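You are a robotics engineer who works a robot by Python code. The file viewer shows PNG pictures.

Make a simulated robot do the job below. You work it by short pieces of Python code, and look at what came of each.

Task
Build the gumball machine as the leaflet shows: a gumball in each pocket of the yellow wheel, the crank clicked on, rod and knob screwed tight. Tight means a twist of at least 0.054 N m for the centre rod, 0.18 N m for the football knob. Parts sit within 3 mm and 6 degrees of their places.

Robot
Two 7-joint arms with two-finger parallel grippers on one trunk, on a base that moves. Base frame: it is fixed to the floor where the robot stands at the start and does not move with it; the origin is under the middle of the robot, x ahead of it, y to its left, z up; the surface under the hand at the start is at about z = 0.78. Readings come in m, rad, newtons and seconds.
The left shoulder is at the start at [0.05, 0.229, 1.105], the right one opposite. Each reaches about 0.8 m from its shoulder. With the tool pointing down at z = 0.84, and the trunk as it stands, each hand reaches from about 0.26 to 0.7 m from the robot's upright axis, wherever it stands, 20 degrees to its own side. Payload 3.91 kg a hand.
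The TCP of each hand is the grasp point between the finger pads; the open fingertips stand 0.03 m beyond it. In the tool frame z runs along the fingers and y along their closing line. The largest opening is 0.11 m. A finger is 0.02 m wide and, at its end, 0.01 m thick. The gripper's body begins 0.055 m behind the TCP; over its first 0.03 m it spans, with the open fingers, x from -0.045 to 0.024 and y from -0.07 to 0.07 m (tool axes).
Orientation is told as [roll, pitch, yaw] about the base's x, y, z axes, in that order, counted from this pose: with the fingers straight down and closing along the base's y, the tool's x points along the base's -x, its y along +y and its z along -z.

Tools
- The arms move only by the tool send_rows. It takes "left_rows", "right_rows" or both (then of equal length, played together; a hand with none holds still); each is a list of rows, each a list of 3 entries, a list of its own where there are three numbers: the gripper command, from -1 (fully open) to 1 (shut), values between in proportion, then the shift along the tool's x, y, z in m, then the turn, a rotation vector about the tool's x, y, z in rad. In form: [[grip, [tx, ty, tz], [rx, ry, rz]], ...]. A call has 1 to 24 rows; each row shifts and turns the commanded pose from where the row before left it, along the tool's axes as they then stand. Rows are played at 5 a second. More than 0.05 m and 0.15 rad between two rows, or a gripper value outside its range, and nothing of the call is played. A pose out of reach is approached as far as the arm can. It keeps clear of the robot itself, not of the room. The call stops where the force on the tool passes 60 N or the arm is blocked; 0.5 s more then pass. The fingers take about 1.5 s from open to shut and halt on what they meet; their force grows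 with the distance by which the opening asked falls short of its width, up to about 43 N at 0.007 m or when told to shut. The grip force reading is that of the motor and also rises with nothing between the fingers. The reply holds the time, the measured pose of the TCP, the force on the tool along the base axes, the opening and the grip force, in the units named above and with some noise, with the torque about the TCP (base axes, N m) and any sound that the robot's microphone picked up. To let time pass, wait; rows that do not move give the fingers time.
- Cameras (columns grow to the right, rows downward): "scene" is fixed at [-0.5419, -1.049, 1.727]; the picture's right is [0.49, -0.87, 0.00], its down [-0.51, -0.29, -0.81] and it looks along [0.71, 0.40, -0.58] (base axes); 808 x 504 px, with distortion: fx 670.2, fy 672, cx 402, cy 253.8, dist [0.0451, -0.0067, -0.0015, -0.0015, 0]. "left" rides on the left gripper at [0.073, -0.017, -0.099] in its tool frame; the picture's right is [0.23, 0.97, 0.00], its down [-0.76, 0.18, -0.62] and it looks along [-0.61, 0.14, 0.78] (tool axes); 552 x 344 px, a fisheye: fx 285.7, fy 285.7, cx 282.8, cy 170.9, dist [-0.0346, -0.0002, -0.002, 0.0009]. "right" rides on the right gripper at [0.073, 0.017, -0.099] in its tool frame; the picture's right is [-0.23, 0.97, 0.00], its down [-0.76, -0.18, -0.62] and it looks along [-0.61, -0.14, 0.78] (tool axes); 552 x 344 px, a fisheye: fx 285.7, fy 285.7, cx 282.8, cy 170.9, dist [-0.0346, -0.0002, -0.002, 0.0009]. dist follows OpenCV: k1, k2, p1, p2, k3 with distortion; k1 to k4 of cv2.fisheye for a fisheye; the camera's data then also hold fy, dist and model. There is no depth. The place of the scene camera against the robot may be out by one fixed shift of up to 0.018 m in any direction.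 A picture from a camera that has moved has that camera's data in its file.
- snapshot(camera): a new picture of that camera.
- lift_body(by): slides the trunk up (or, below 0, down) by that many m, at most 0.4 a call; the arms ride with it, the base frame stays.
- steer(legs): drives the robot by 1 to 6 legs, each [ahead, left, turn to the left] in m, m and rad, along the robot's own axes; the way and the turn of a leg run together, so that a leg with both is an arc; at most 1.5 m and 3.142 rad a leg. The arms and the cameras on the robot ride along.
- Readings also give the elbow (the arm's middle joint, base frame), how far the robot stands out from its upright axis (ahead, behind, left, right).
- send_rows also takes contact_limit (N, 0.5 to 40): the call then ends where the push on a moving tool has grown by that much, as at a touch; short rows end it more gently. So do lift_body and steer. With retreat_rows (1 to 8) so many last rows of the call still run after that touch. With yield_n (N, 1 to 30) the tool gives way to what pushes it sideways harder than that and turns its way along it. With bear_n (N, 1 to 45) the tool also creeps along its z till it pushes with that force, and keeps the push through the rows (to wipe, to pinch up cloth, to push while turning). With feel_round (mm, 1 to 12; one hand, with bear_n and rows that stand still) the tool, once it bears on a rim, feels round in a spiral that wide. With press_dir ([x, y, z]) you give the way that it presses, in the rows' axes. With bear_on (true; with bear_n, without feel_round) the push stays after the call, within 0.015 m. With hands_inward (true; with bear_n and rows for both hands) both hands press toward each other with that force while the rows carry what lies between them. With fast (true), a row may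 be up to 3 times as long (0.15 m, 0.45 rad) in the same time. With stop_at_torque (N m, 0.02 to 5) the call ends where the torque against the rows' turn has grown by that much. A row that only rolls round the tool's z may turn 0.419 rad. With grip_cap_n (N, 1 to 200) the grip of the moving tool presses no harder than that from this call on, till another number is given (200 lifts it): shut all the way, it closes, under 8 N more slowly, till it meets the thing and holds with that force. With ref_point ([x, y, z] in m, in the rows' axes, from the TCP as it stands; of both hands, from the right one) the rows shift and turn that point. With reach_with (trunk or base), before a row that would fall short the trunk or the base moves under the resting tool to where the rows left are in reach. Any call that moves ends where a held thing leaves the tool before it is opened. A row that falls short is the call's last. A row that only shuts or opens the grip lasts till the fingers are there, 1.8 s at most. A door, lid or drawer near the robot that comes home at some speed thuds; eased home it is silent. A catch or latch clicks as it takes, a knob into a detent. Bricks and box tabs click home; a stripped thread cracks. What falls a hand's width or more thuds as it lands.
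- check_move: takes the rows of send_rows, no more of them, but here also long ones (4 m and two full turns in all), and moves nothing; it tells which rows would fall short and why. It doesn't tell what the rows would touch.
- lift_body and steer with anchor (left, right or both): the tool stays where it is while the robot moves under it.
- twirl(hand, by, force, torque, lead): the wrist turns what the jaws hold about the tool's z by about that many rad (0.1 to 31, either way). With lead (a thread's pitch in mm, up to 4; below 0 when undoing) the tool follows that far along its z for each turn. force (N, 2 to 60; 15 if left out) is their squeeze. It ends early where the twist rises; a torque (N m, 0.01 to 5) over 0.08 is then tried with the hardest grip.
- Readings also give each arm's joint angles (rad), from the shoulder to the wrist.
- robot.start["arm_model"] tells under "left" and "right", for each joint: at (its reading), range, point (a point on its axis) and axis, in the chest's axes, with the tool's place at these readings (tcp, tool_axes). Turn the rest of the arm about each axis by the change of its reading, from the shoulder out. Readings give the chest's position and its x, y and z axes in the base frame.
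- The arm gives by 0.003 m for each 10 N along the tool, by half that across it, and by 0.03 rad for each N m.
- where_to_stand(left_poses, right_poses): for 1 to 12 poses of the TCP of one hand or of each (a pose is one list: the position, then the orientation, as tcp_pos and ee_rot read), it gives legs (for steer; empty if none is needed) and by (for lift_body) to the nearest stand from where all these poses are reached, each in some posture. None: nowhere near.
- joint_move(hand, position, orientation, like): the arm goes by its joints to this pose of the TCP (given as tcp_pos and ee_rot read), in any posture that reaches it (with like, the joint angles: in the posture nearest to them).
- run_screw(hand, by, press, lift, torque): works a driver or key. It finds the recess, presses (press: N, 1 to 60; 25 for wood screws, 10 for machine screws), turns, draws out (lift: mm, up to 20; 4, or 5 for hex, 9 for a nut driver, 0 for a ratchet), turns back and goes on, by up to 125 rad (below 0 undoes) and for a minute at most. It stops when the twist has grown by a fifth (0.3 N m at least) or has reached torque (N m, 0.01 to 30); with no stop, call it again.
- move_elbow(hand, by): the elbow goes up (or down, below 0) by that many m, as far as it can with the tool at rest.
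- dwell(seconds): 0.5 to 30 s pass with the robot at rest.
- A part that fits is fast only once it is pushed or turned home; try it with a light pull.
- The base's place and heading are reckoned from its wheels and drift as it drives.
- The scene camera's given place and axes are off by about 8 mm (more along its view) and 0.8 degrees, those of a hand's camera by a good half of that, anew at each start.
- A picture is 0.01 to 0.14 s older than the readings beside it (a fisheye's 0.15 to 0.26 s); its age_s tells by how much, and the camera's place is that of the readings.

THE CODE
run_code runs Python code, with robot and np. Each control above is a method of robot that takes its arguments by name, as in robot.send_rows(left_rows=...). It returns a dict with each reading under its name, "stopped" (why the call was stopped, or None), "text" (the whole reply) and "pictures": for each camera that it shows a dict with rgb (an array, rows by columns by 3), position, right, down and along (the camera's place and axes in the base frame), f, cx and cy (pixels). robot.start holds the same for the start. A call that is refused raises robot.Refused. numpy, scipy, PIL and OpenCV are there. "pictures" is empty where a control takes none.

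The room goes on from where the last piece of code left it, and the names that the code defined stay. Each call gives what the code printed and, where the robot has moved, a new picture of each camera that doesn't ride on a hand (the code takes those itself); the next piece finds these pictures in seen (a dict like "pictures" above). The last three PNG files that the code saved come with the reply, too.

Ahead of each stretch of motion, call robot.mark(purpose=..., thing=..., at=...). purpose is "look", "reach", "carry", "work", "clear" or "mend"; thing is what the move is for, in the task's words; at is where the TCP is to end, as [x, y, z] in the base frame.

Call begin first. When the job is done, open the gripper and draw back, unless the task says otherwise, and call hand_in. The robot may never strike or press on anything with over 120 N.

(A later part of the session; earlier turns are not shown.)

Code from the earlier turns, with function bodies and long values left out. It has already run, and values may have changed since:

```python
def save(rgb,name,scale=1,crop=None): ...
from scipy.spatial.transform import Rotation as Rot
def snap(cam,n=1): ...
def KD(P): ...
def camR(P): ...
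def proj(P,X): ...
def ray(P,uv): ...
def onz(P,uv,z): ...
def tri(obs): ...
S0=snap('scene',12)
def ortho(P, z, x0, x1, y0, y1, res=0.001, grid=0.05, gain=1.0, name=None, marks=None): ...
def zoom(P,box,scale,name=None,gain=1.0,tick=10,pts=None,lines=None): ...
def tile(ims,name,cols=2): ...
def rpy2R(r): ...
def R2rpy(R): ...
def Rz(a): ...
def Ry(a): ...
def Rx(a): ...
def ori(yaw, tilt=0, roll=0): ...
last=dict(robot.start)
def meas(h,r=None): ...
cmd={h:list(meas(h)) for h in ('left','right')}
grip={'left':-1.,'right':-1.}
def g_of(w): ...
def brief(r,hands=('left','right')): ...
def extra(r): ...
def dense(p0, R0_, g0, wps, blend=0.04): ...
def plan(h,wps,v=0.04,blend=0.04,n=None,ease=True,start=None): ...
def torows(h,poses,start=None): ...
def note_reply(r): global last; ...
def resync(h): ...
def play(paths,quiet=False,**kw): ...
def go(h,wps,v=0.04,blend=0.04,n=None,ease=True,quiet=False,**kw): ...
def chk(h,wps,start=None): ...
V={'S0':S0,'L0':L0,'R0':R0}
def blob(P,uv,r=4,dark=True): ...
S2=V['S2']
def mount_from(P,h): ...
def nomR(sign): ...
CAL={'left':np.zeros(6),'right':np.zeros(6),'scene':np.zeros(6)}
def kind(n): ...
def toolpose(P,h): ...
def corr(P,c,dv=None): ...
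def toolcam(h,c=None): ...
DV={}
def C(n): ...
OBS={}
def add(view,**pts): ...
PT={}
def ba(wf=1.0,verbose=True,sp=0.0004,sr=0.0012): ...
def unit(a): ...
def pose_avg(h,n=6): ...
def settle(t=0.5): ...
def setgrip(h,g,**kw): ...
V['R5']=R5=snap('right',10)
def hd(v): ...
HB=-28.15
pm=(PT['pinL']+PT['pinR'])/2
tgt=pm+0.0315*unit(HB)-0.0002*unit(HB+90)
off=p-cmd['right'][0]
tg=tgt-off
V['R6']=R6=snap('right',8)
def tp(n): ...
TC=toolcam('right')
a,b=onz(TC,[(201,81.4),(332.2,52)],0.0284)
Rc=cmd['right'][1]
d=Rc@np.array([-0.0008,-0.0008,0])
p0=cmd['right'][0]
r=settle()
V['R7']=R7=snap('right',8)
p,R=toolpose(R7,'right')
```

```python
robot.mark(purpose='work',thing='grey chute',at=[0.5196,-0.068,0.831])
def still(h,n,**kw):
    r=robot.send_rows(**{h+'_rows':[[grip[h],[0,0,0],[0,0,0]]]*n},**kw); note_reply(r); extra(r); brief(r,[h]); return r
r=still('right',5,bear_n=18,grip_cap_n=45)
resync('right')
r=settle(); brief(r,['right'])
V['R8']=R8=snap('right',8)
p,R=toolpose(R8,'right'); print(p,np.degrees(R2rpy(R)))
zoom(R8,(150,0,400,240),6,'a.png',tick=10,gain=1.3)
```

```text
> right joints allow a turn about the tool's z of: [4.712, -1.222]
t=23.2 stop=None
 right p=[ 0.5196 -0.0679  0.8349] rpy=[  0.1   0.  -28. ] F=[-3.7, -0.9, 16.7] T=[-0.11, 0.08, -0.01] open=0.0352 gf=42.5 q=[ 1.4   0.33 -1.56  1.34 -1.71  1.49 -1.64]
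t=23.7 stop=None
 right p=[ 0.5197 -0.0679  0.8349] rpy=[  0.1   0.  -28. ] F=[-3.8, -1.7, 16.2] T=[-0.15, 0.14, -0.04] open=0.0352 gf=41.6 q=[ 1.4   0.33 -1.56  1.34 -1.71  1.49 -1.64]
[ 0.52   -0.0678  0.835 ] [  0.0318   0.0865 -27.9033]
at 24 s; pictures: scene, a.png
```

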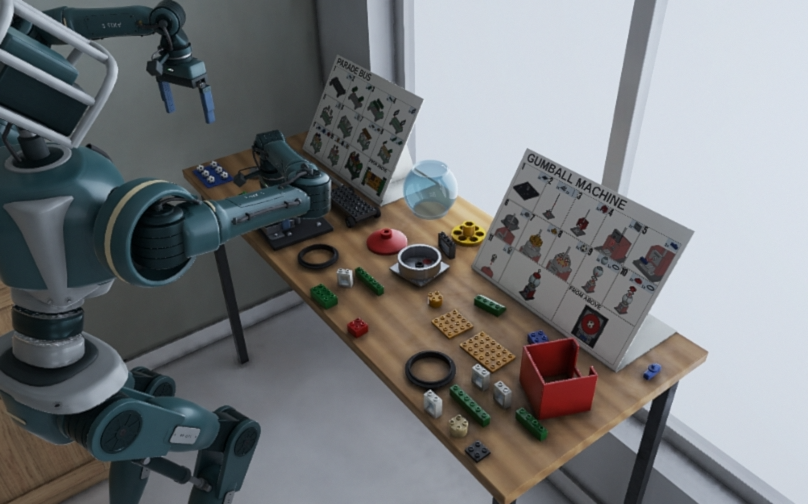

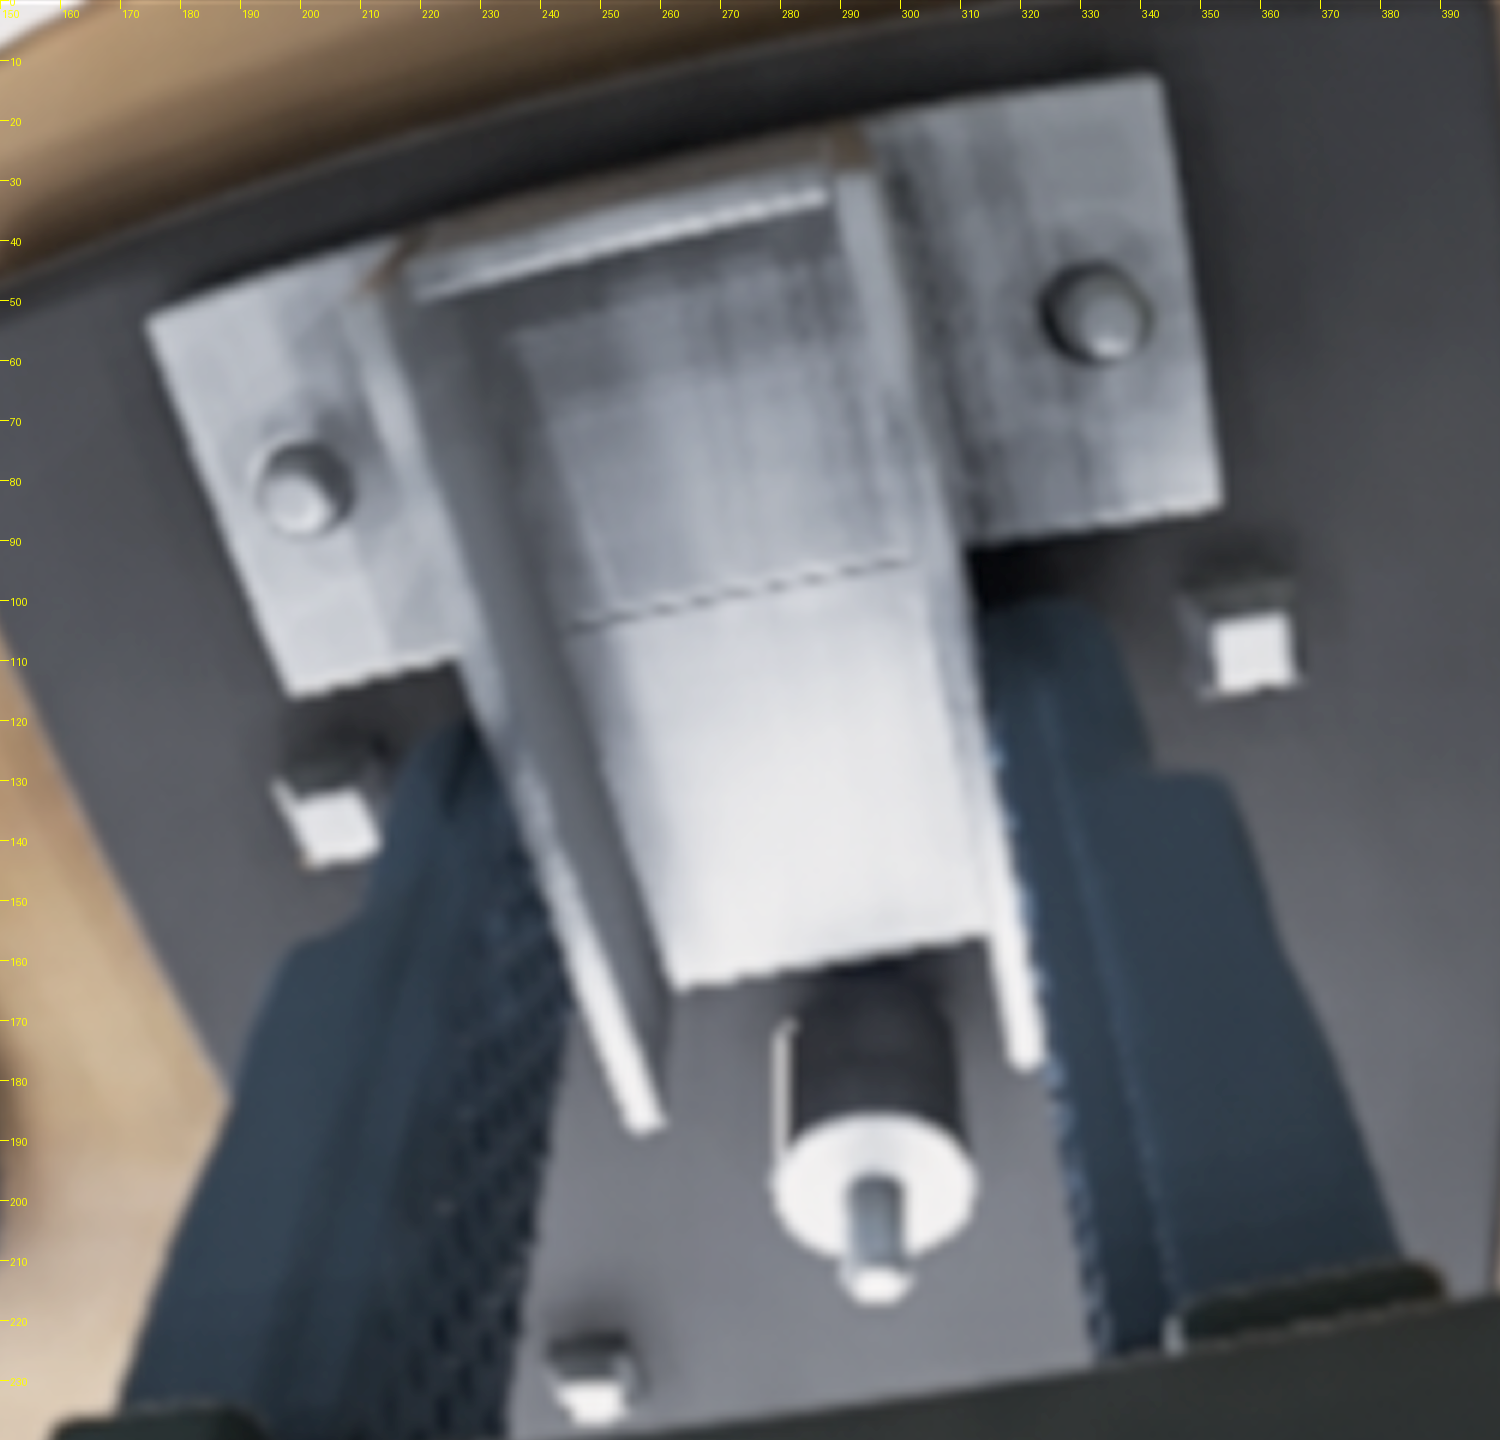

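```python
add('R8',pFR=(205.5,137.8),pFL=(358.8,108.5),boss=(295.6,197.8),stud=(296,214),pBR=(249,233.5),pinR=(199.3,83.3),pinL=(333.5,53.8))
ba(wf=0.01,sp=0.0009,verbose=False)
print(DV['R8'],CAL)
for k in ('pinR','pinL','pFR','pFL','pBR','pBL','boss','stud','cNL','cFL','cFR'): print(k,PT[k])
SC=C('S2'); ZT=0.788
def uv(p,h=-23.3): p=np.atleast_2d(p); return np.c_[p@unit(h),p@unit(h+90),p[:,2]]
for k,px in dict(tNL=(182.5,171),tNR=(505,502),tFR=(708.5,352.5),leafL=(472,267.5),leafR=(616,371),busR=(381,205),busL=(302,149)).items():
    X=onz(SC,px,ZT); print(k,X[0],uv(X)[0])
for k,px in dict(thin=(160.5,173),thinsh=(166,177),blunt=(274,229.5)).items():
    X=onz(C('L0'),px,ZT+0.006); print(k,X[0],uv(X)[0])
for k,px in dict(b0=(152,176),b1=(266,235.5)).items():
    X=onz(C('L0'),px,ZT); print(k,X[0],uv(X)[0])
# leaflet lean: top corners above the bottom ones
def lean(pb,pt):
    B=onz(SC,pb,ZT)[0]; d=ray(SC,pt)[0]; n=unit(-23.3+90); t=((B-SC['position'])@n)/(d@n); T=SC['position']+d*t; return uv(B)[0],uv(T)[0]
print(lean((616,371),(694.5,231.5)),lean((472,267.5),(527,148.5)),lean((381,205),(423.5,99.5)))
zoom(S2,(505,325,615,430),10,'a.png',gain=1.5)
ortho(C('L0'),ZT+0.005,0.55,0.95,-0.15,0.40,0.0004,name='b.png',gain=1.3)
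```

```text
[-0.0004 -0.0003 -0.0006 -0.0001  0.0002  0.0001] {'left': array([ 0.0014,  0.0027,  0.0022, -0.0006, -0.002 , -0.0054]), 'right': array([ 0.0013,  0.0034,  0.0028, -0.0009,  0.0041, -0.0073]), 'scene': array([-0.0042,  0.0026, -0.0106,  0.0025, -0.0149,  0.0074])}
pinR [ 0.4765 -0.0811  0.8091]
pinL [ 0.5063 -0.025   0.8097]
pFR [ 0.4996 -0.1032  0.8068]
pFL [ 0.5389 -0.0319  0.8048]
pBR [ 0.5709 -0.1415  0.8068]
pBL [ 0.6089 -0.0707  0.8062]
boss [ 0.5537 -0.0862  0.8212]
stud [ 0.5539 -0.0864  0.8331]
cNL [0.506  0.0183 0.7976]
cFL [ 0.6449 -0.0575  0.8014]
cFR [ 0.5798 -0.1787  0.8   ]
tNL [0.6294 0.3882 0.788 ] [0.4245 0.6055 0.788 ]
tNR [ 0.0756 -0.8605  0.788 ] [ 0.4098 -0.7604  0.788 ]
tFR [ 0.5826 -1.0776  0.788 ] [ 0.9613 -0.7593  0.788 ]
leafL [ 0.6117 -0.5517  0.788 ] [ 0.78   -0.2648  0.788 ]
leafR [ 0.4442 -0.9346  0.788 ] [ 0.7776 -0.6827  0.788 ]
busR [ 0.7476 -0.2187  0.788 ] [0.7731 0.0948 0.788 ]
busL [0.9114 0.1674 0.788 ] [0.7708 0.5142 0.788 ]
thin [ 0.7701 -0.0882  0.794 ] [0.7422 0.2236 0.794 ]
thinsh [ 0.778  -0.0761  0.794 ] [0.7447 0.2378 0.794 ]
blunt [0.8784 0.1742 0.794 ] [0.7379 0.5074 0.794 ]
b0 [ 0.7892 -0.1113  0.788 ] [0.7689 0.2099 0.788 ]
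b1 [0.9126 0.1617 0.788 ] [0.7742 0.5095 0.788 ]
(array([ 0.7776, -0.6827,  0.788 ]), array([ 0.925 , -0.6827,  1.0489])) (array([ 0.78  , -0.2648,  0.788 ]), array([ 0.9257, -0.2648,  1.0493])) (array([0.7731, 0.0948, 0.788 ]), array([0.9171, 0.0948, 1.0481]))
at 24 s; pictures: a.png, b.png
```

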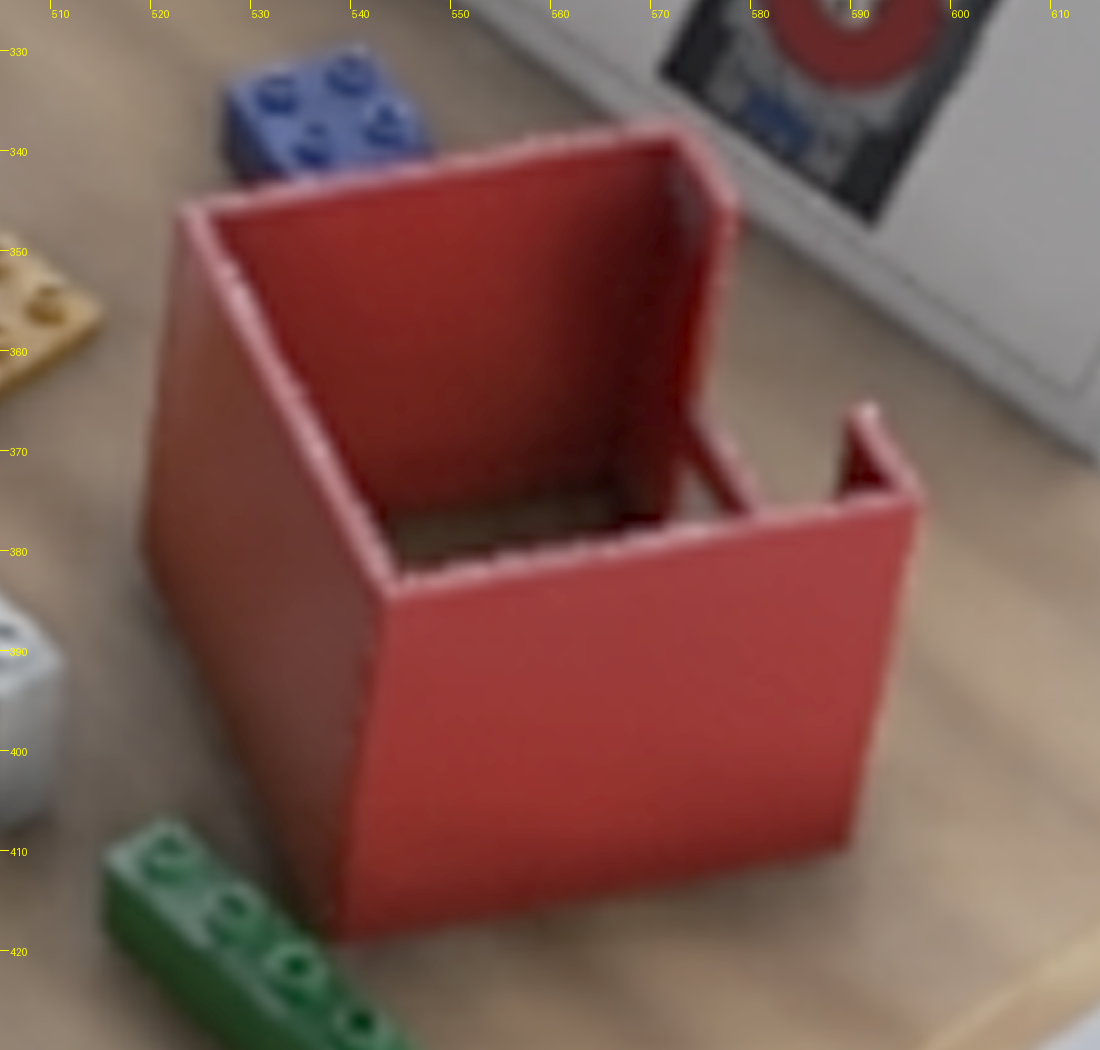

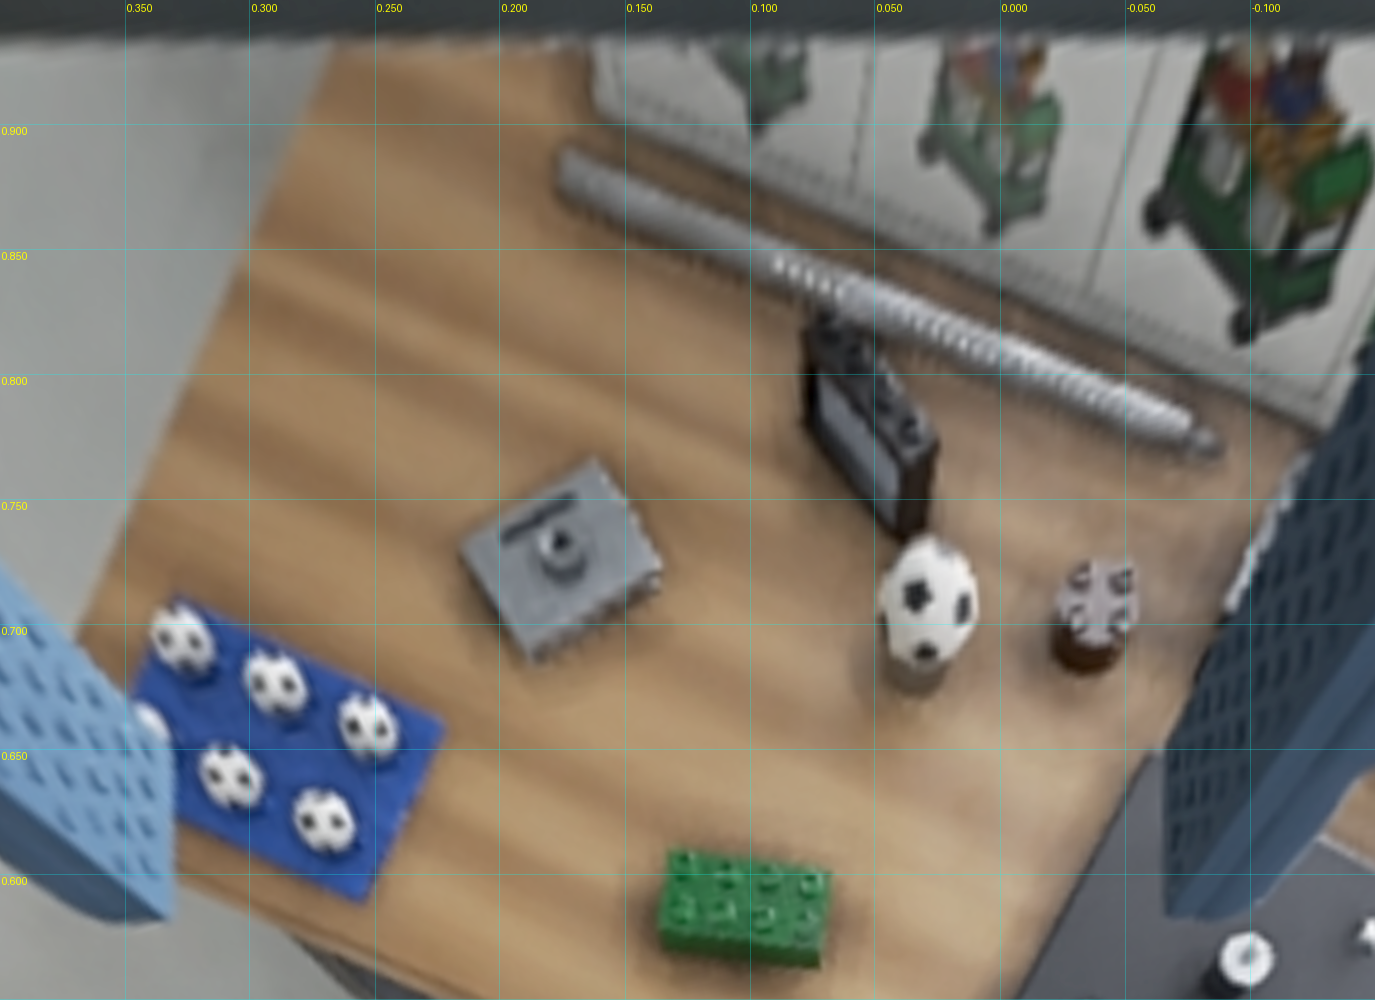

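```python
robot.mark(purpose='clear',thing='grey chute',at=[0.42,-0.22,1.12])
cmd['right'][0]=cmd['right'][0]+[0,0,-0.005]
p0=cmd['right'][0].copy(); Rc=cmd['right'][1]
r=play({'right':[(p0+[0,0,0.005],Rc,g_of(0.036)),(p0+[0,0,0.005],Rc,g_of(0.047)),(p0+[0,0,0.005],Rc,g_of(0.047))]})
r=go('right',[(p0+[0,0,0.06],None,g_of(0.05)),((0.42,-0.22,1.12),ori(0),g_of(0.05))],v=0.045)
settle()
V['R9']=R9=snap('right',8); V['S9']=S9=snap('scene',6); V['L9']=L9=snap('left',8)
p,R=toolpose(R9,'right'); print(p,np.degrees(R2rpy(R)))
tile([zoom(L9,(110,0,240,130),6,gain=1.3),zoom(S9,(245,195,340,255),8,gain=1.5)],'a.png')
def stand_leg(u,v,h):
    # straight-ish leg(s) from the present stand to table coordinates (u,v), heading h
    x,y,th=last['robot x, y, heading']; T=u*unit(-23.3)+v*unit(66.7); d=Rz(-np.degrees(th))@(T-[x,y,0]); a=np.radians(h)-th
    if abs(a)<1e-3: return [float(d[0]),float(d[1]),float(a)]
    M=np.array([[np.sin(a),-(1-np.cos(a))],[1-np.cos(a),np.sin(a)]])/a
    s=np.linalg.solve(M,d[:2]); return [float(s[0]),float(s[1]),float(a)]
print(stand_leg(0.14,0.16,-23.3))
def UV(u,v,z): return u*unit(-23.3)+v*unit(66.7)+[0,0,z]
def pose6(p,R): return [float(x) for x in list(p)+list(R2rpy(R))]
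Rg=Rot.from_rotvec(-np.radians(5)*unit(66.7)).as_matrix()@ori(66.7)
print(Rg[:,2])
print(robot.where_to_stand(left_poses=[pose6(UV(0.741,0.417,0.815),Rg),pose6(PT['stud']+[0,0,0.09]-0.02*unit(-88),ori(-88,90,180))],right_poses=[pose6(np.r_[PT['stud'][:2],1.10],ori(0))])['text'])
```

```text
> right joints allow a turn about the tool's z of: [4.712, -1.222]
t=24.4 stop=None
 right p=[ 0.5192 -0.0675  0.8296] rpy=[  0.    0.  -28.5] F=[0.3, 0.9, -0.1] T=[0.0, -0.01, 0.01] open=0.0468 gf=0.2 q=[ 1.4   0.33 -1.57  1.34 -1.72  1.48 -1.63]
  err right [-0.4  0.4 -5.3] [-0.1   0.05 -0.52]
  > right joints allow a turn about the tool's z of: [5.411, -0.873]
t=26.9 stop=None
 right p=[ 0.4204 -0.2208  1.1134] rpy=[ 0.  -0.2 -0.2] F=[0.4, -0.1, 0.3] T=[-0.03, 0.02, -0.01] open=0.0499 gf=0.1 q=[ 2.1   0.84 -1.6   1.75 -1.15  1.85 -2.17]
  err right [ 0.4 -0.8 -6.6] [-0.   -0.23 -0.23]
[ 0.4194 -0.2202  1.1135] [-0.0768 -0.2015 -0.1878]
[0.1723979028591846, 0.13083094535317782, -0.4076617157146788]
[ 0.08   -0.0345 -0.9962]
code24:22: UserWarning: Gimbal lock detected. Setting third angle to zero since it is not possible to uniquely determine all angles.
  print(robot.where_to_stand(left_poses=[pose6(UV(0.741,0.417,0.815),Rg),pose6(PT['stud']+[0,0,0.09]-0.02*unit(-88),ori(-88,90,180))],right_poses=[pose6(np.r_[PT['stud'][:2],1.10],ori(0))])['text'])
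legs: [[0.3, 0.0, 0.0], [0.0, 0.0, -0.262]]
by: 0.0
at 27 s; pictures: scene, a.png
```

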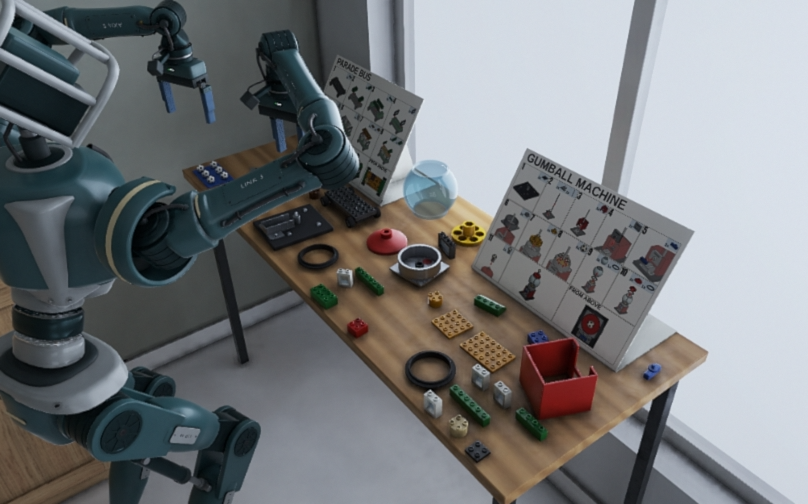

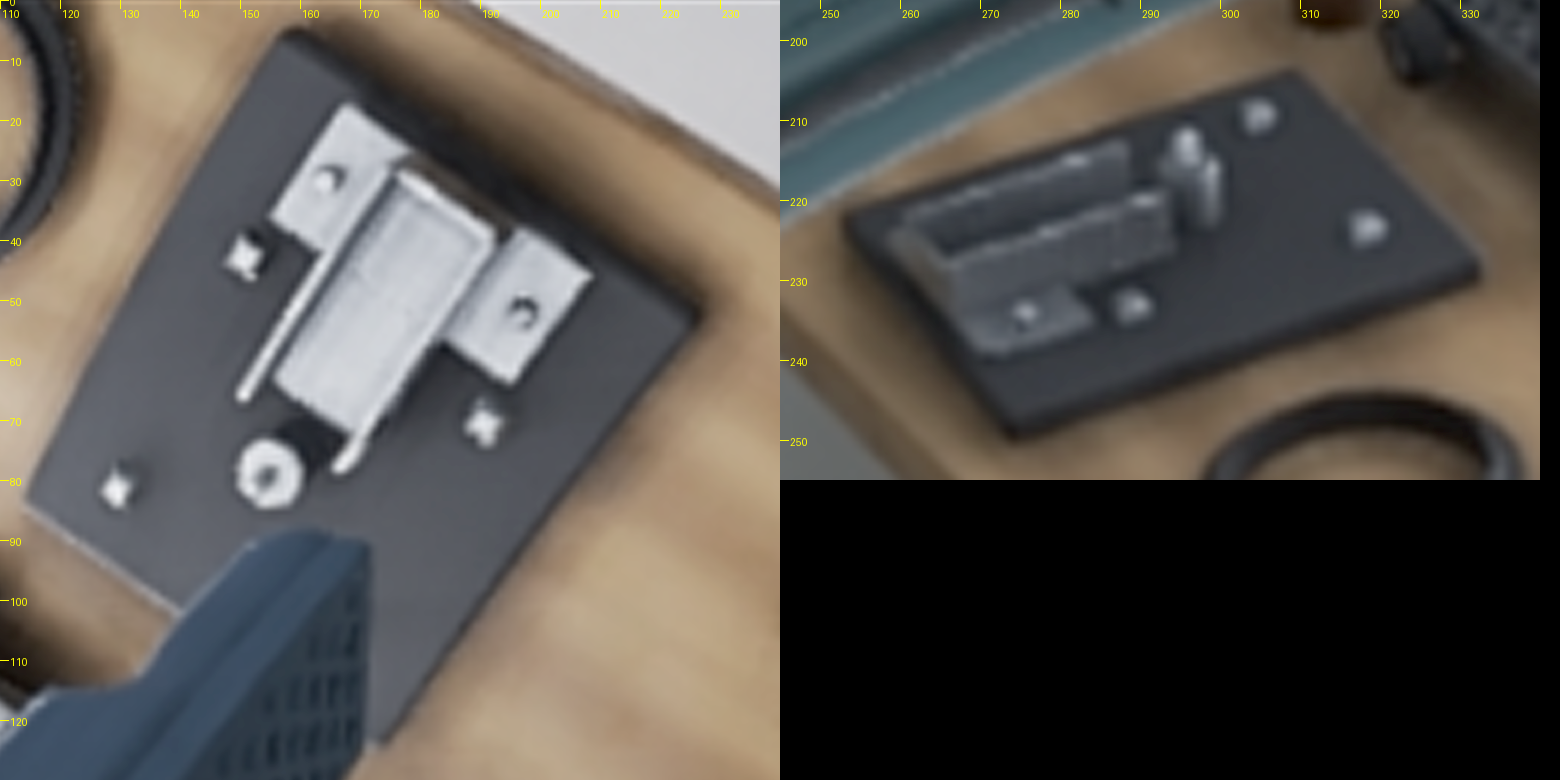

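```python
import warnings; warnings.filterwarnings('ignore')
resync('right'); cmd['right'][1]=ori(0); cmd['right'][0]=np.array([0.42,-0.22,1.1145])
AM=robot.start['arm_model']
def fk(h,q,pts=False):
    m=AM[h]; R=np.eye(3); t=np.zeros(3); P=[];A=[]
    for i in range(7):
        a=np.array(m['axis'][i]); a=a/np.linalg.norm(a); p=np.array(m['point'][i])
        P.append(R@p+t); A.append(R@a)
        Ri=Rot.from_rotvec(a*(q[i]-m['at'][i])).as_matrix(); t=t+R@(p-Ri@p); R=R@Ri
    tc=R@np.array(m['tcp'])+t; Rt=R@np.array(m['tool_axes']).T
    return (tc,Rt,np.array(P),np.array(A)) if pts else (tc,Rt)
def ik(h,p,R,q0,it=60,pref=None):
    rg=np.array(AM[h]['range']); q=np.array(q0,float); mid=rg.mean(1); half=(rg[:,1]-rg[:,0])/2
    for k in range(it):
        tc,Rt,P,A=fk(h,q,True)
        e=np.r_[p-tc,0.3*Rot.from_matrix(R@Rt.T).as_rotvec()]
        J=np.r_[np.cross(A,tc-P).T,0.3*A.T]
        Jp=J.T@np.linalg.inv(J@J.T+1e-4*np.eye(6))
        z=-((q-mid)/half)**7*0.15 if k<it-8 else np.zeros(7)
        dq=Jp@e+(np.eye(7)-Jp@J)@z; dq*=min(1,0.3/max(np.abs(dq).max(),1e-9))
        q=np.clip(q+dq,rg[:,0]+0.02,rg[:,1]-0.02)
    tc,Rt=fk(h,q)
    return q,np.linalg.norm(p-tc),np.degrees(np.linalg.norm(Rot.from_matrix(R@Rt.T).as_rotvec()))
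def test(h,poses,stand=None,zc=None,q0=None,sub=3):
    # stand: (u,v,heading) in table coordinates; None: as the robot stands
    if stand is None:
        c=np.array(last['chest position']); Rb=np.array(last['chest axes']).T
        if zc: c[2]=zc
    else: c=UV(stand[0],stand[1],zc or 1.105); Rb=Rz(stand[2])
    q=np.array(q0 if q0 is not None else last[h+'_joint angles']); p0,R0_=fk(h,q)
    for p,R in poses:
        p1=Rb.T@(np.array(p)-c); R1_=Rb.T@R; rv=Rot.from_matrix(R0_.T@R1_).as_rotvec()
        for s in np.linspace(0,1,sub+1)[1:]:
            q,e,a=ik(h,p0+(p1-p0)*s,R0_@Rot.from_rotvec(rv*s).as_matrix(),q,it=25 if s<1 else 50)
        p0,R0_=p1,R1_
        el=Rb@fk(h,q,True)[2][3]+c
        print(h,np.round(p,3),'q',np.round(q,2),'err %.1fmm %.1fdeg'%(e*1000,a),'elbow',np.round(uv(el)[0],2))
    return q
tc,Rt=fk('right',last['right_joint angles']); print(tc+last['chest position'],last['right_tcp_pos'])
ST=np.r_[PT['stud'][:2],0]
for st in ((0.14,0.16,-23.3),(0.18,0.16,-23.3)):
    print(st)
    test('left',[(UV(0.70,0.417,0.95),Rg),(UV(0.741,0.417,0.815),Rg),(UV(0.70,0.417,0.95),Rg),(ST+[0,0,0.95]-0.02*unit(-88),ori(-88,90,180)),(ST+[0,0,0.92]-0.02*unit(-88),ori(-88,90,180))],st)
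    test('right',[(ST+[0,0,1.16],ori(0)),(ST+[0,0,1.09],ori(0))],st)
# chute height check
add('L9',eAf2=(167.8,17.2),eAr2=(154.7,36),eBf2=(209,45.8),eBr2=(195.5,64.2))
for k in ('eAf2','eAr2','eBf2','eBr2'):
    for z in (0.803,0.807):
        X=onz(corr(L9,CAL['left'],DV['L0']),OBS[k]['L9'],z)[0]-(PT['pinL']+PT['pinR'])/2; print(k,z,np.round([X@unit(HB),X@unit(HB+90)],4))
```

```text
[ 0.4194 -0.2191  1.1136] [0.42, -0.2209, 1.1138]
(0.14, 0.16, -23.3)
left [0.808 0.106 0.95 ] q [ 1.78  0.72 -1.79  1.38 -1.45  1.45 -0.93] err 0.0mm 0.0deg elbow [0.43 0.58 1.15]
left [0.846 0.09  0.815] q [ 1.43  0.58 -1.67  1.07 -1.64  1.29 -1.06] err 0.0mm 0.0deg elbow [0.46 0.54 1.07]
left [0.808 0.106 0.95 ] q [ 1.72  0.73 -1.7   1.38 -1.51  1.5  -0.92] err 0.0mm 0.0deg elbow [0.43 0.58 1.14]
left [ 0.553 -0.066  0.95 ] q [ 0.39  0.7  -0.83  2.21 -2.09  0.29 -0.26] err 0.0mm 0.0deg elbow [0.3  0.58 0.88]
left [ 0.553 -0.066  0.92 ] q [ 0.31  0.67 -0.82  2.14 -1.88  0.26 -0.55] err 0.0mm 0.0deg elbow [0.28 0.57 0.87]
right [ 0.554 -0.086  1.16 ] q [ 2.27  0.27 -1.7   1.48 -0.9   1.7  -2.34] err 0.0mm 0.0deg elbow [ 0.42 -0.13  1.3 ]
right [ 0.554 -0.086  1.09 ] q [ 2.14  0.31 -1.71  1.64 -1.03  1.59 -2.25] err 0.0mm 0.0deg elbow [ 0.45 -0.14  1.27]
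(0.18, 0.16, -23.3)
left [0.808 0.106 0.95 ] q [ 1.8   0.83 -1.8   1.59 -1.47  1.45 -0.83] err 0.0mm 0.0deg elbow [0.45 0.6  1.15]
left [0.846 0.09  0.815] q [ 1.43  0.7  -1.68  1.33 -1.68  1.29 -0.92] err 0.0mm 0.0deg elbow [0.48 0.57 1.07]
left [0.808 0.106 0.95 ] q [ 1.73  0.84 -1.7   1.59 -1.52  1.5  -0.82] err 0.0mm 0.0deg elbow [0.45 0.61 1.14]
left [ 0.553 -0.066  0.95 ] q [ 0.2   0.66 -0.72  2.33 -2.19  0.37 -0.27] err 0.0mm 0.0deg elbow [0.29 0.57 0.86]
left [ 0.553 -0.066  0.92 ] q [ 0.07  0.59 -0.65  2.26 -1.97  0.39 -0.6 ] err 0.0mm 0.0deg elbow [0.26 0.55 0.84]
right [ 0.554 -0.086  1.16 ] q [ 2.31  0.31 -1.66  1.62 -0.86  1.67 -2.23] err 0.0mm 0.0deg elbow [ 0.45 -0.14  1.31]
right [ 0.554 -0.086  1.09 ] q [ 2.18  0.34 -1.68  1.78 -0.99  1.56 -2.14] err 0.0mm 0.0deg elbow [ 0.48 -0.15  1.27]
eAf2 0.803 [-0.0179 -0.0404]
eAf2 0.807 [-0.0193 -0.0395]
eAr2 0.803 [ 0.0193 -0.042 ]
eAr2 0.807 [ 0.0176 -0.041 ]
eBf2 0.803 [-0.0182  0.0403]
eBf2 0.807 [-0.0196  0.0405]
eBr2 0.803 [0.0189 0.0406]
eBr2 0.807 [0.0172 0.0408]
at 27 s; pictures: none, as the robot has not moved
```

```python
def drive(legs,**kw):
    b0=last['robot x, y, heading']
    r=robot.steer(legs=legs,**kw); note_reply(r); extra(r)
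    b1=r['robot x, y, heading']; Q=Rz(np.degrees(b1[2]-b0[2]))
    for h in cmd:
        cmd[h]=[Q@(cmd[h][0]-[b0[0],b0[1],0])+[b1[0],b1[1],0],Q@cmd[h][1]]
    brief(r); print('base',b1,uv([b1[0],b1[1],0])[0],np.degrees(b1[2]),'chest',r['chest position'],r['stands out'])
    for h in cmd:
        p,R=meas(h); print('  err',h,np.round((p-cmd[h][0])*1000,1),np.round(np.degrees(Rot.from_matrix(R@cmd[h][1].T).as_rotvec()),2))
    return r
robot.mark(purpose='reach',thing='centre rod',at=list(UV(0.741,0.417,0.815)))
r=drive([stand_leg(0.15,0.16,-23.3)])
settle()
V['R10']=R10=snap('right',8); V['S10']=S10=snap('scene',6); V['L10']=L10=snap('left',8)
keys=[k for k in PT if not k.startswith(('h','e','w')) or k.startswith('hop')]
zoom(L10,(0,0,552,344),2.8,'a.png',tick=20,pts=proj(C('L10'),[PT[k] for k in keys]))
zoom(R10,(0,0,552,344),2.8,'b.png',tick=20,pts=proj(C('R10'),[PT[k] for k in keys]))
```

```text
> stops so far: 1
  > stopped in leg 1: the robot was blocked (the scanner: something stands in the base's way); the commanded pose is now the measured one
t=31.5 stop=stopped in leg 1: the robot was blocked (the scanner: something stands in the base's way); the commanded pose is now the measured one
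 left p=[0.5067 0.0727 1.1176] rpy=[ 0.  -0.1 -6.4] F=[-0.4, -0.2, -0.2] T=[-0.02, 0.0, -0.02] open=0.1099 gf=0.1 q=[ 2.26  0.42 -1.86  1.53 -0.96  1.62 -2.12]
 right p=[ 0.4434 -0.2345  1.1133] rpy=[-0.1 -0.2 -6.6] F=[0.5, 0.3, 0.3] T=[0.01, -0.01, 0.0] open=0.0499 gf=0.0 q=[ 2.1   0.84 -1.6   1.76 -1.15  1.85 -2.17]
base [0.0544, 0.0348, -0.11] [0.0362 0.0535 0.    ] -6.302535746439055 chest [0.0506, 0.0322, 1.1009] [0.494, 0.295, 0.408, 0.509]
  err left [-4.8 -5.1  0.6] [ 0.04 -0.18 -0.23]
  err right [-6.2 -5.1 -1.2] [-0.13 -0.16 -0.29]
at 32 s; pictures: scene, a.png, b.png
```

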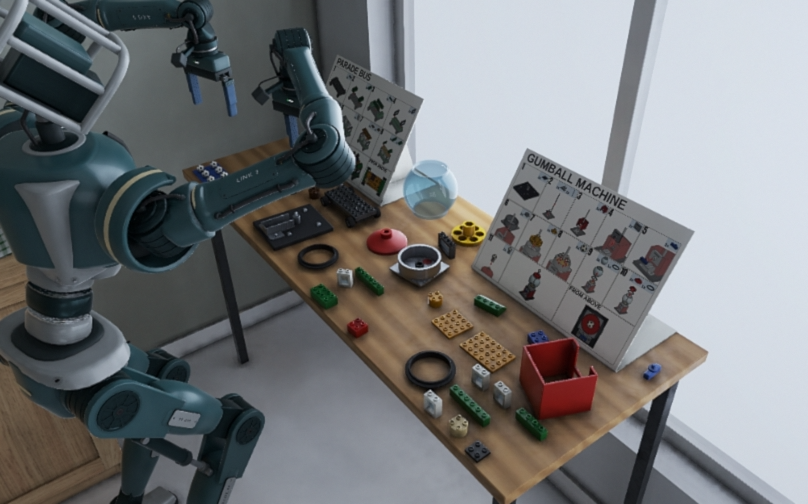

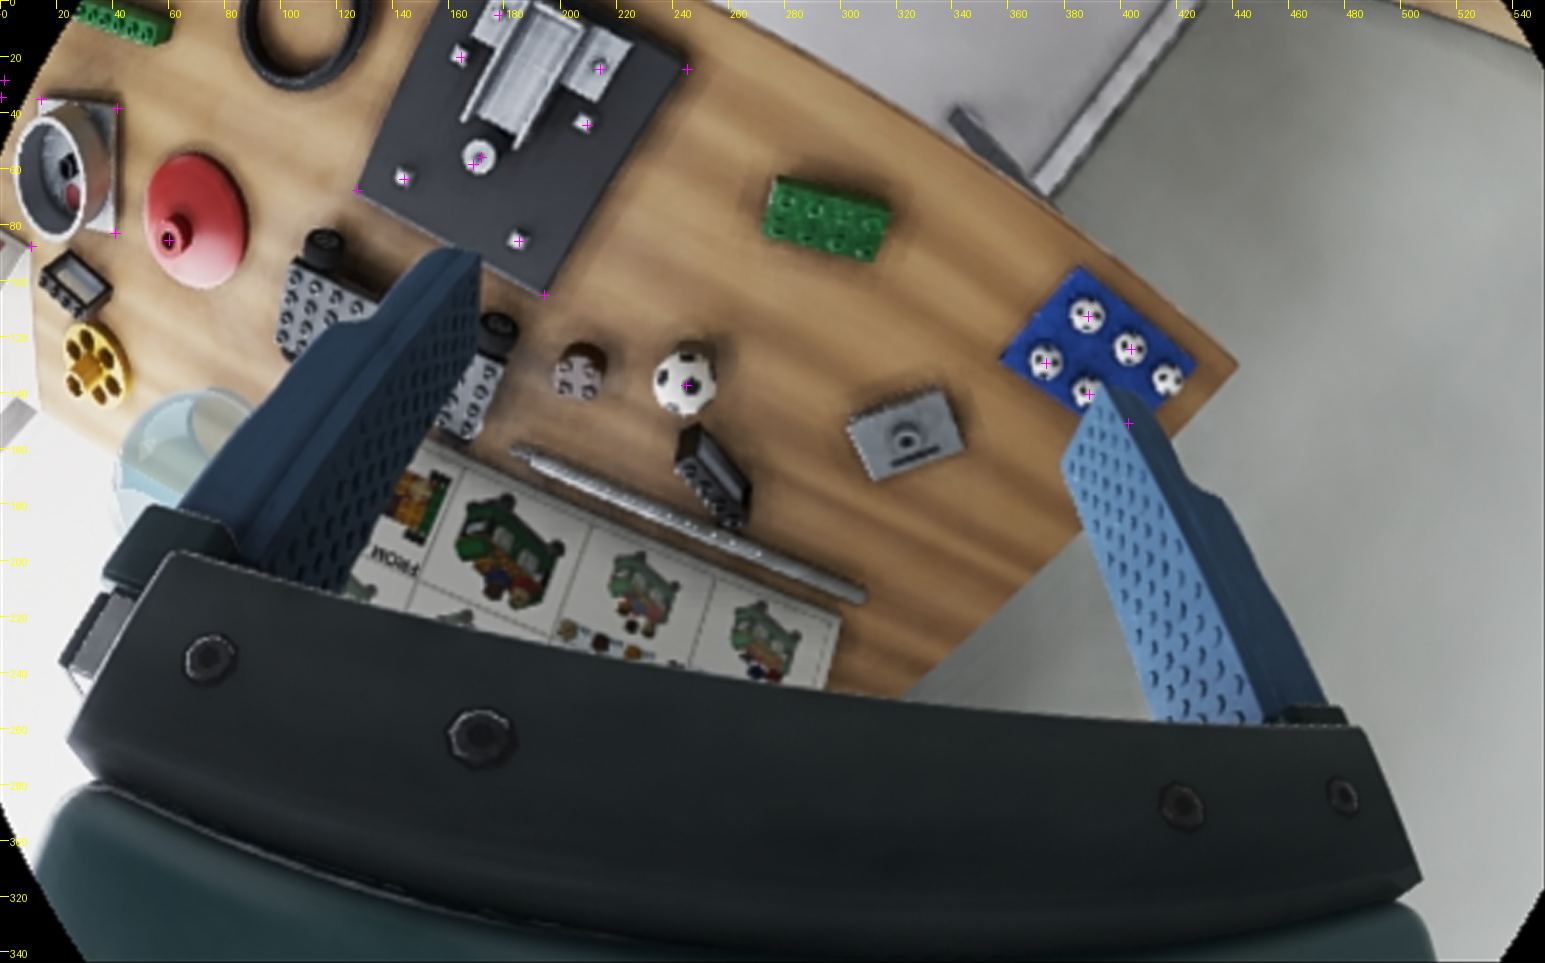

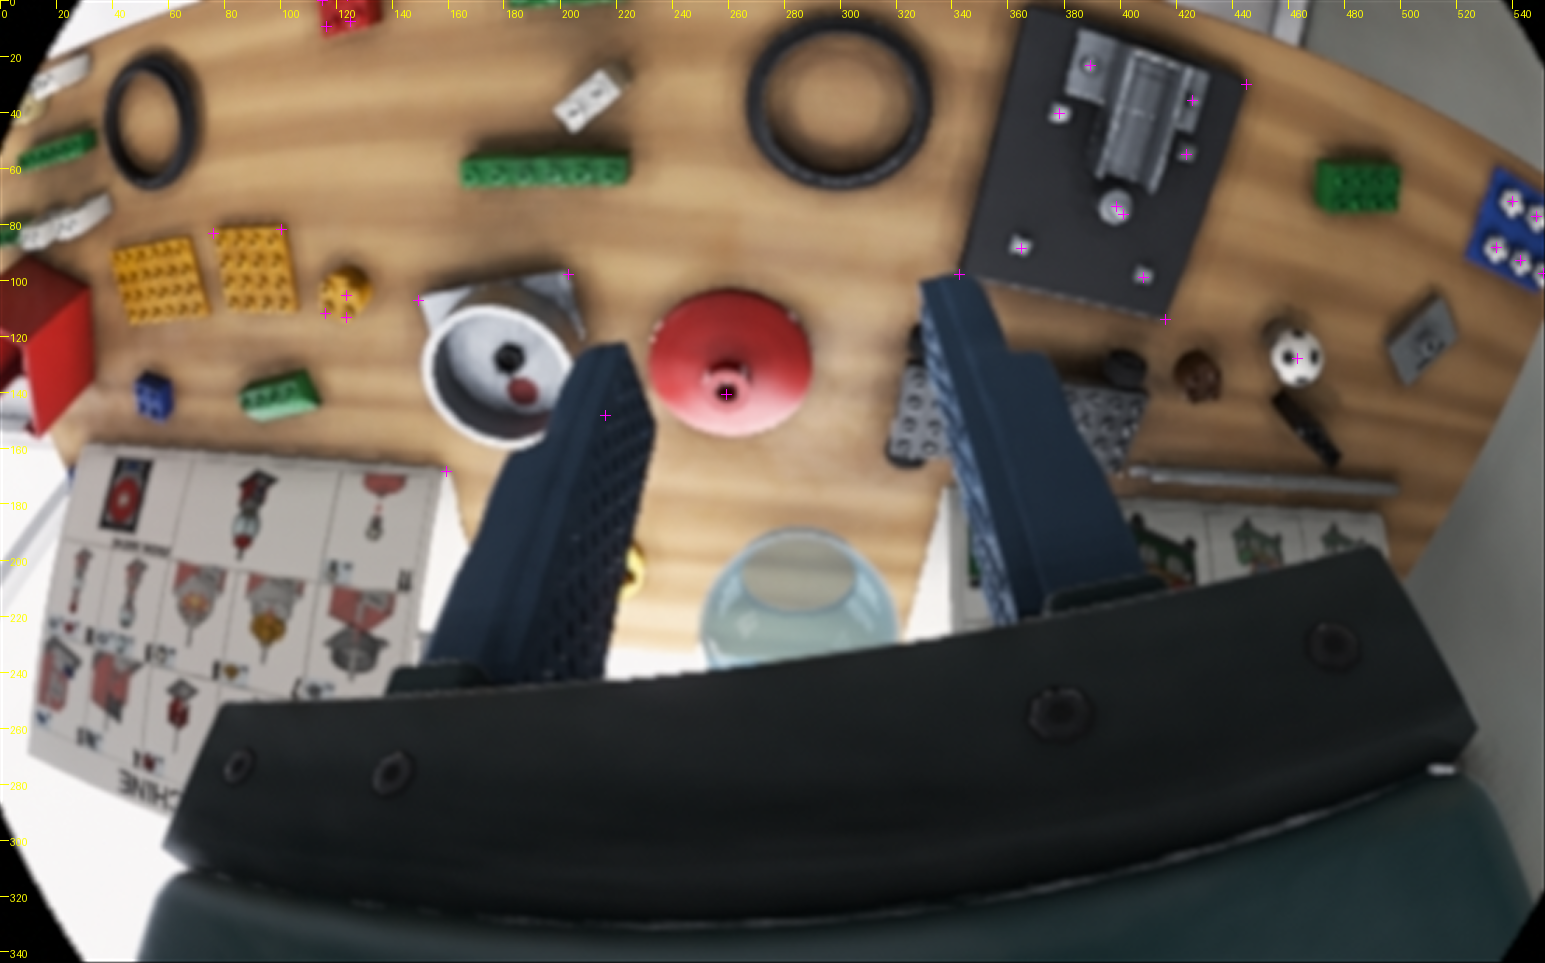

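```python
print(last['text'])
zoom(S10,(0,230,330,504),4.5,'a.png',gain=1.6,tick=20)
zoom(S0,(0,230,330,504),4.5,'b.png',gain=1.6,tick=20)
for k,px in dict(leg=(243,363),cab1=(20,497),cab2=(120,464),wall=(210,333),wall2=(140,365)).items():
    X=onz(SC,px,0); print(k,X[0],uv(X)[0])
for k,px in dict(corner=(424,13),cabfoot=(405,1),wall=(340,103)).items():
    X=onz(C('L0'),px,0); print(k,X[0],uv(X)[0])
ortho(SC,0.0,-0.7,1.1,-0.9,0.9,0.0015,grid=0.1,name='c.png',gain=1.5)
```

```text
time_s: 32.0
left_tcp_pos: [0.5067, 0.0727, 1.1176]
left_ee_rot: [0.0, -0.001, -0.112]
left_wrist_force: [-0.3, 0.4, 0.4]
left_mean force: [0.04, 0.01, -0.1]
left_wrist_torque: [0.01, 0.0, -0.01]
left_opening: 0.1099
left_grip_force: 0.0
left_joint angles: [2.258, 0.424, -1.864, 1.527, -0.956, 1.621, -2.115]
left_elbow: [0.3647, 0.3386, 1.2803]
right_tcp_pos: [0.4434, -0.2345, 1.1133]
right_ee_rot: [-0.002, -0.003, -0.116]
right_wrist_force: [-0.2, 0.0, -0.3]
right_mean force: [0.22, 0.02, 0.03]
right_wrist_torque: [0.0, 0.0, 0.0]
right_opening: 0.0499
right_grip_force: 0.0
right_joint angles: [2.098, 0.838, -1.602, 1.756, -1.152, 1.852, -2.166]
right_elbow: [0.2423, -0.4381, 1.2145]
trunk travel left (down, up): [-0.321, 0.182]
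robot x, y, heading: [0.0544, 0.0348, -0.11]
stands out: [0.494, 0.295, 0.408, 0.509]
chest position: [0.0506, 0.0322, 1.1009]
chest axes: [[0.9936, -0.1131, 0.0], [0.1131, 0.9936, 0.0], [0.0, 0.0, 1.0]]
stops so far: 1
leg [0.6627 0.3449 0.    ] [0.4722 0.5789 0.    ]
cab1 [-0.0738  0.5488 -0.    ] [-0.2849  0.4749 -0.    ]
cab2 [0.1458 0.3852 0.    ] [-0.0185  0.4114  0.    ]
wall [0.7251 0.5621 0.    ] [0.4436 0.8031 0.    ]
wall2 [0.4761 0.663  0.    ] [0.175  0.7972 0.    ]
corner [0.3048 0.6974 0.    ] [0.0041 0.7611 0.    ]
cabfoot [0.2908 0.5906 0.    ] [0.0335 0.6575 0.    ]
wall [0.8606 0.4642 0.    ] [0.6068 0.7667 0.    ]
at 32 s; pictures: a.png, b.png, c.png
```

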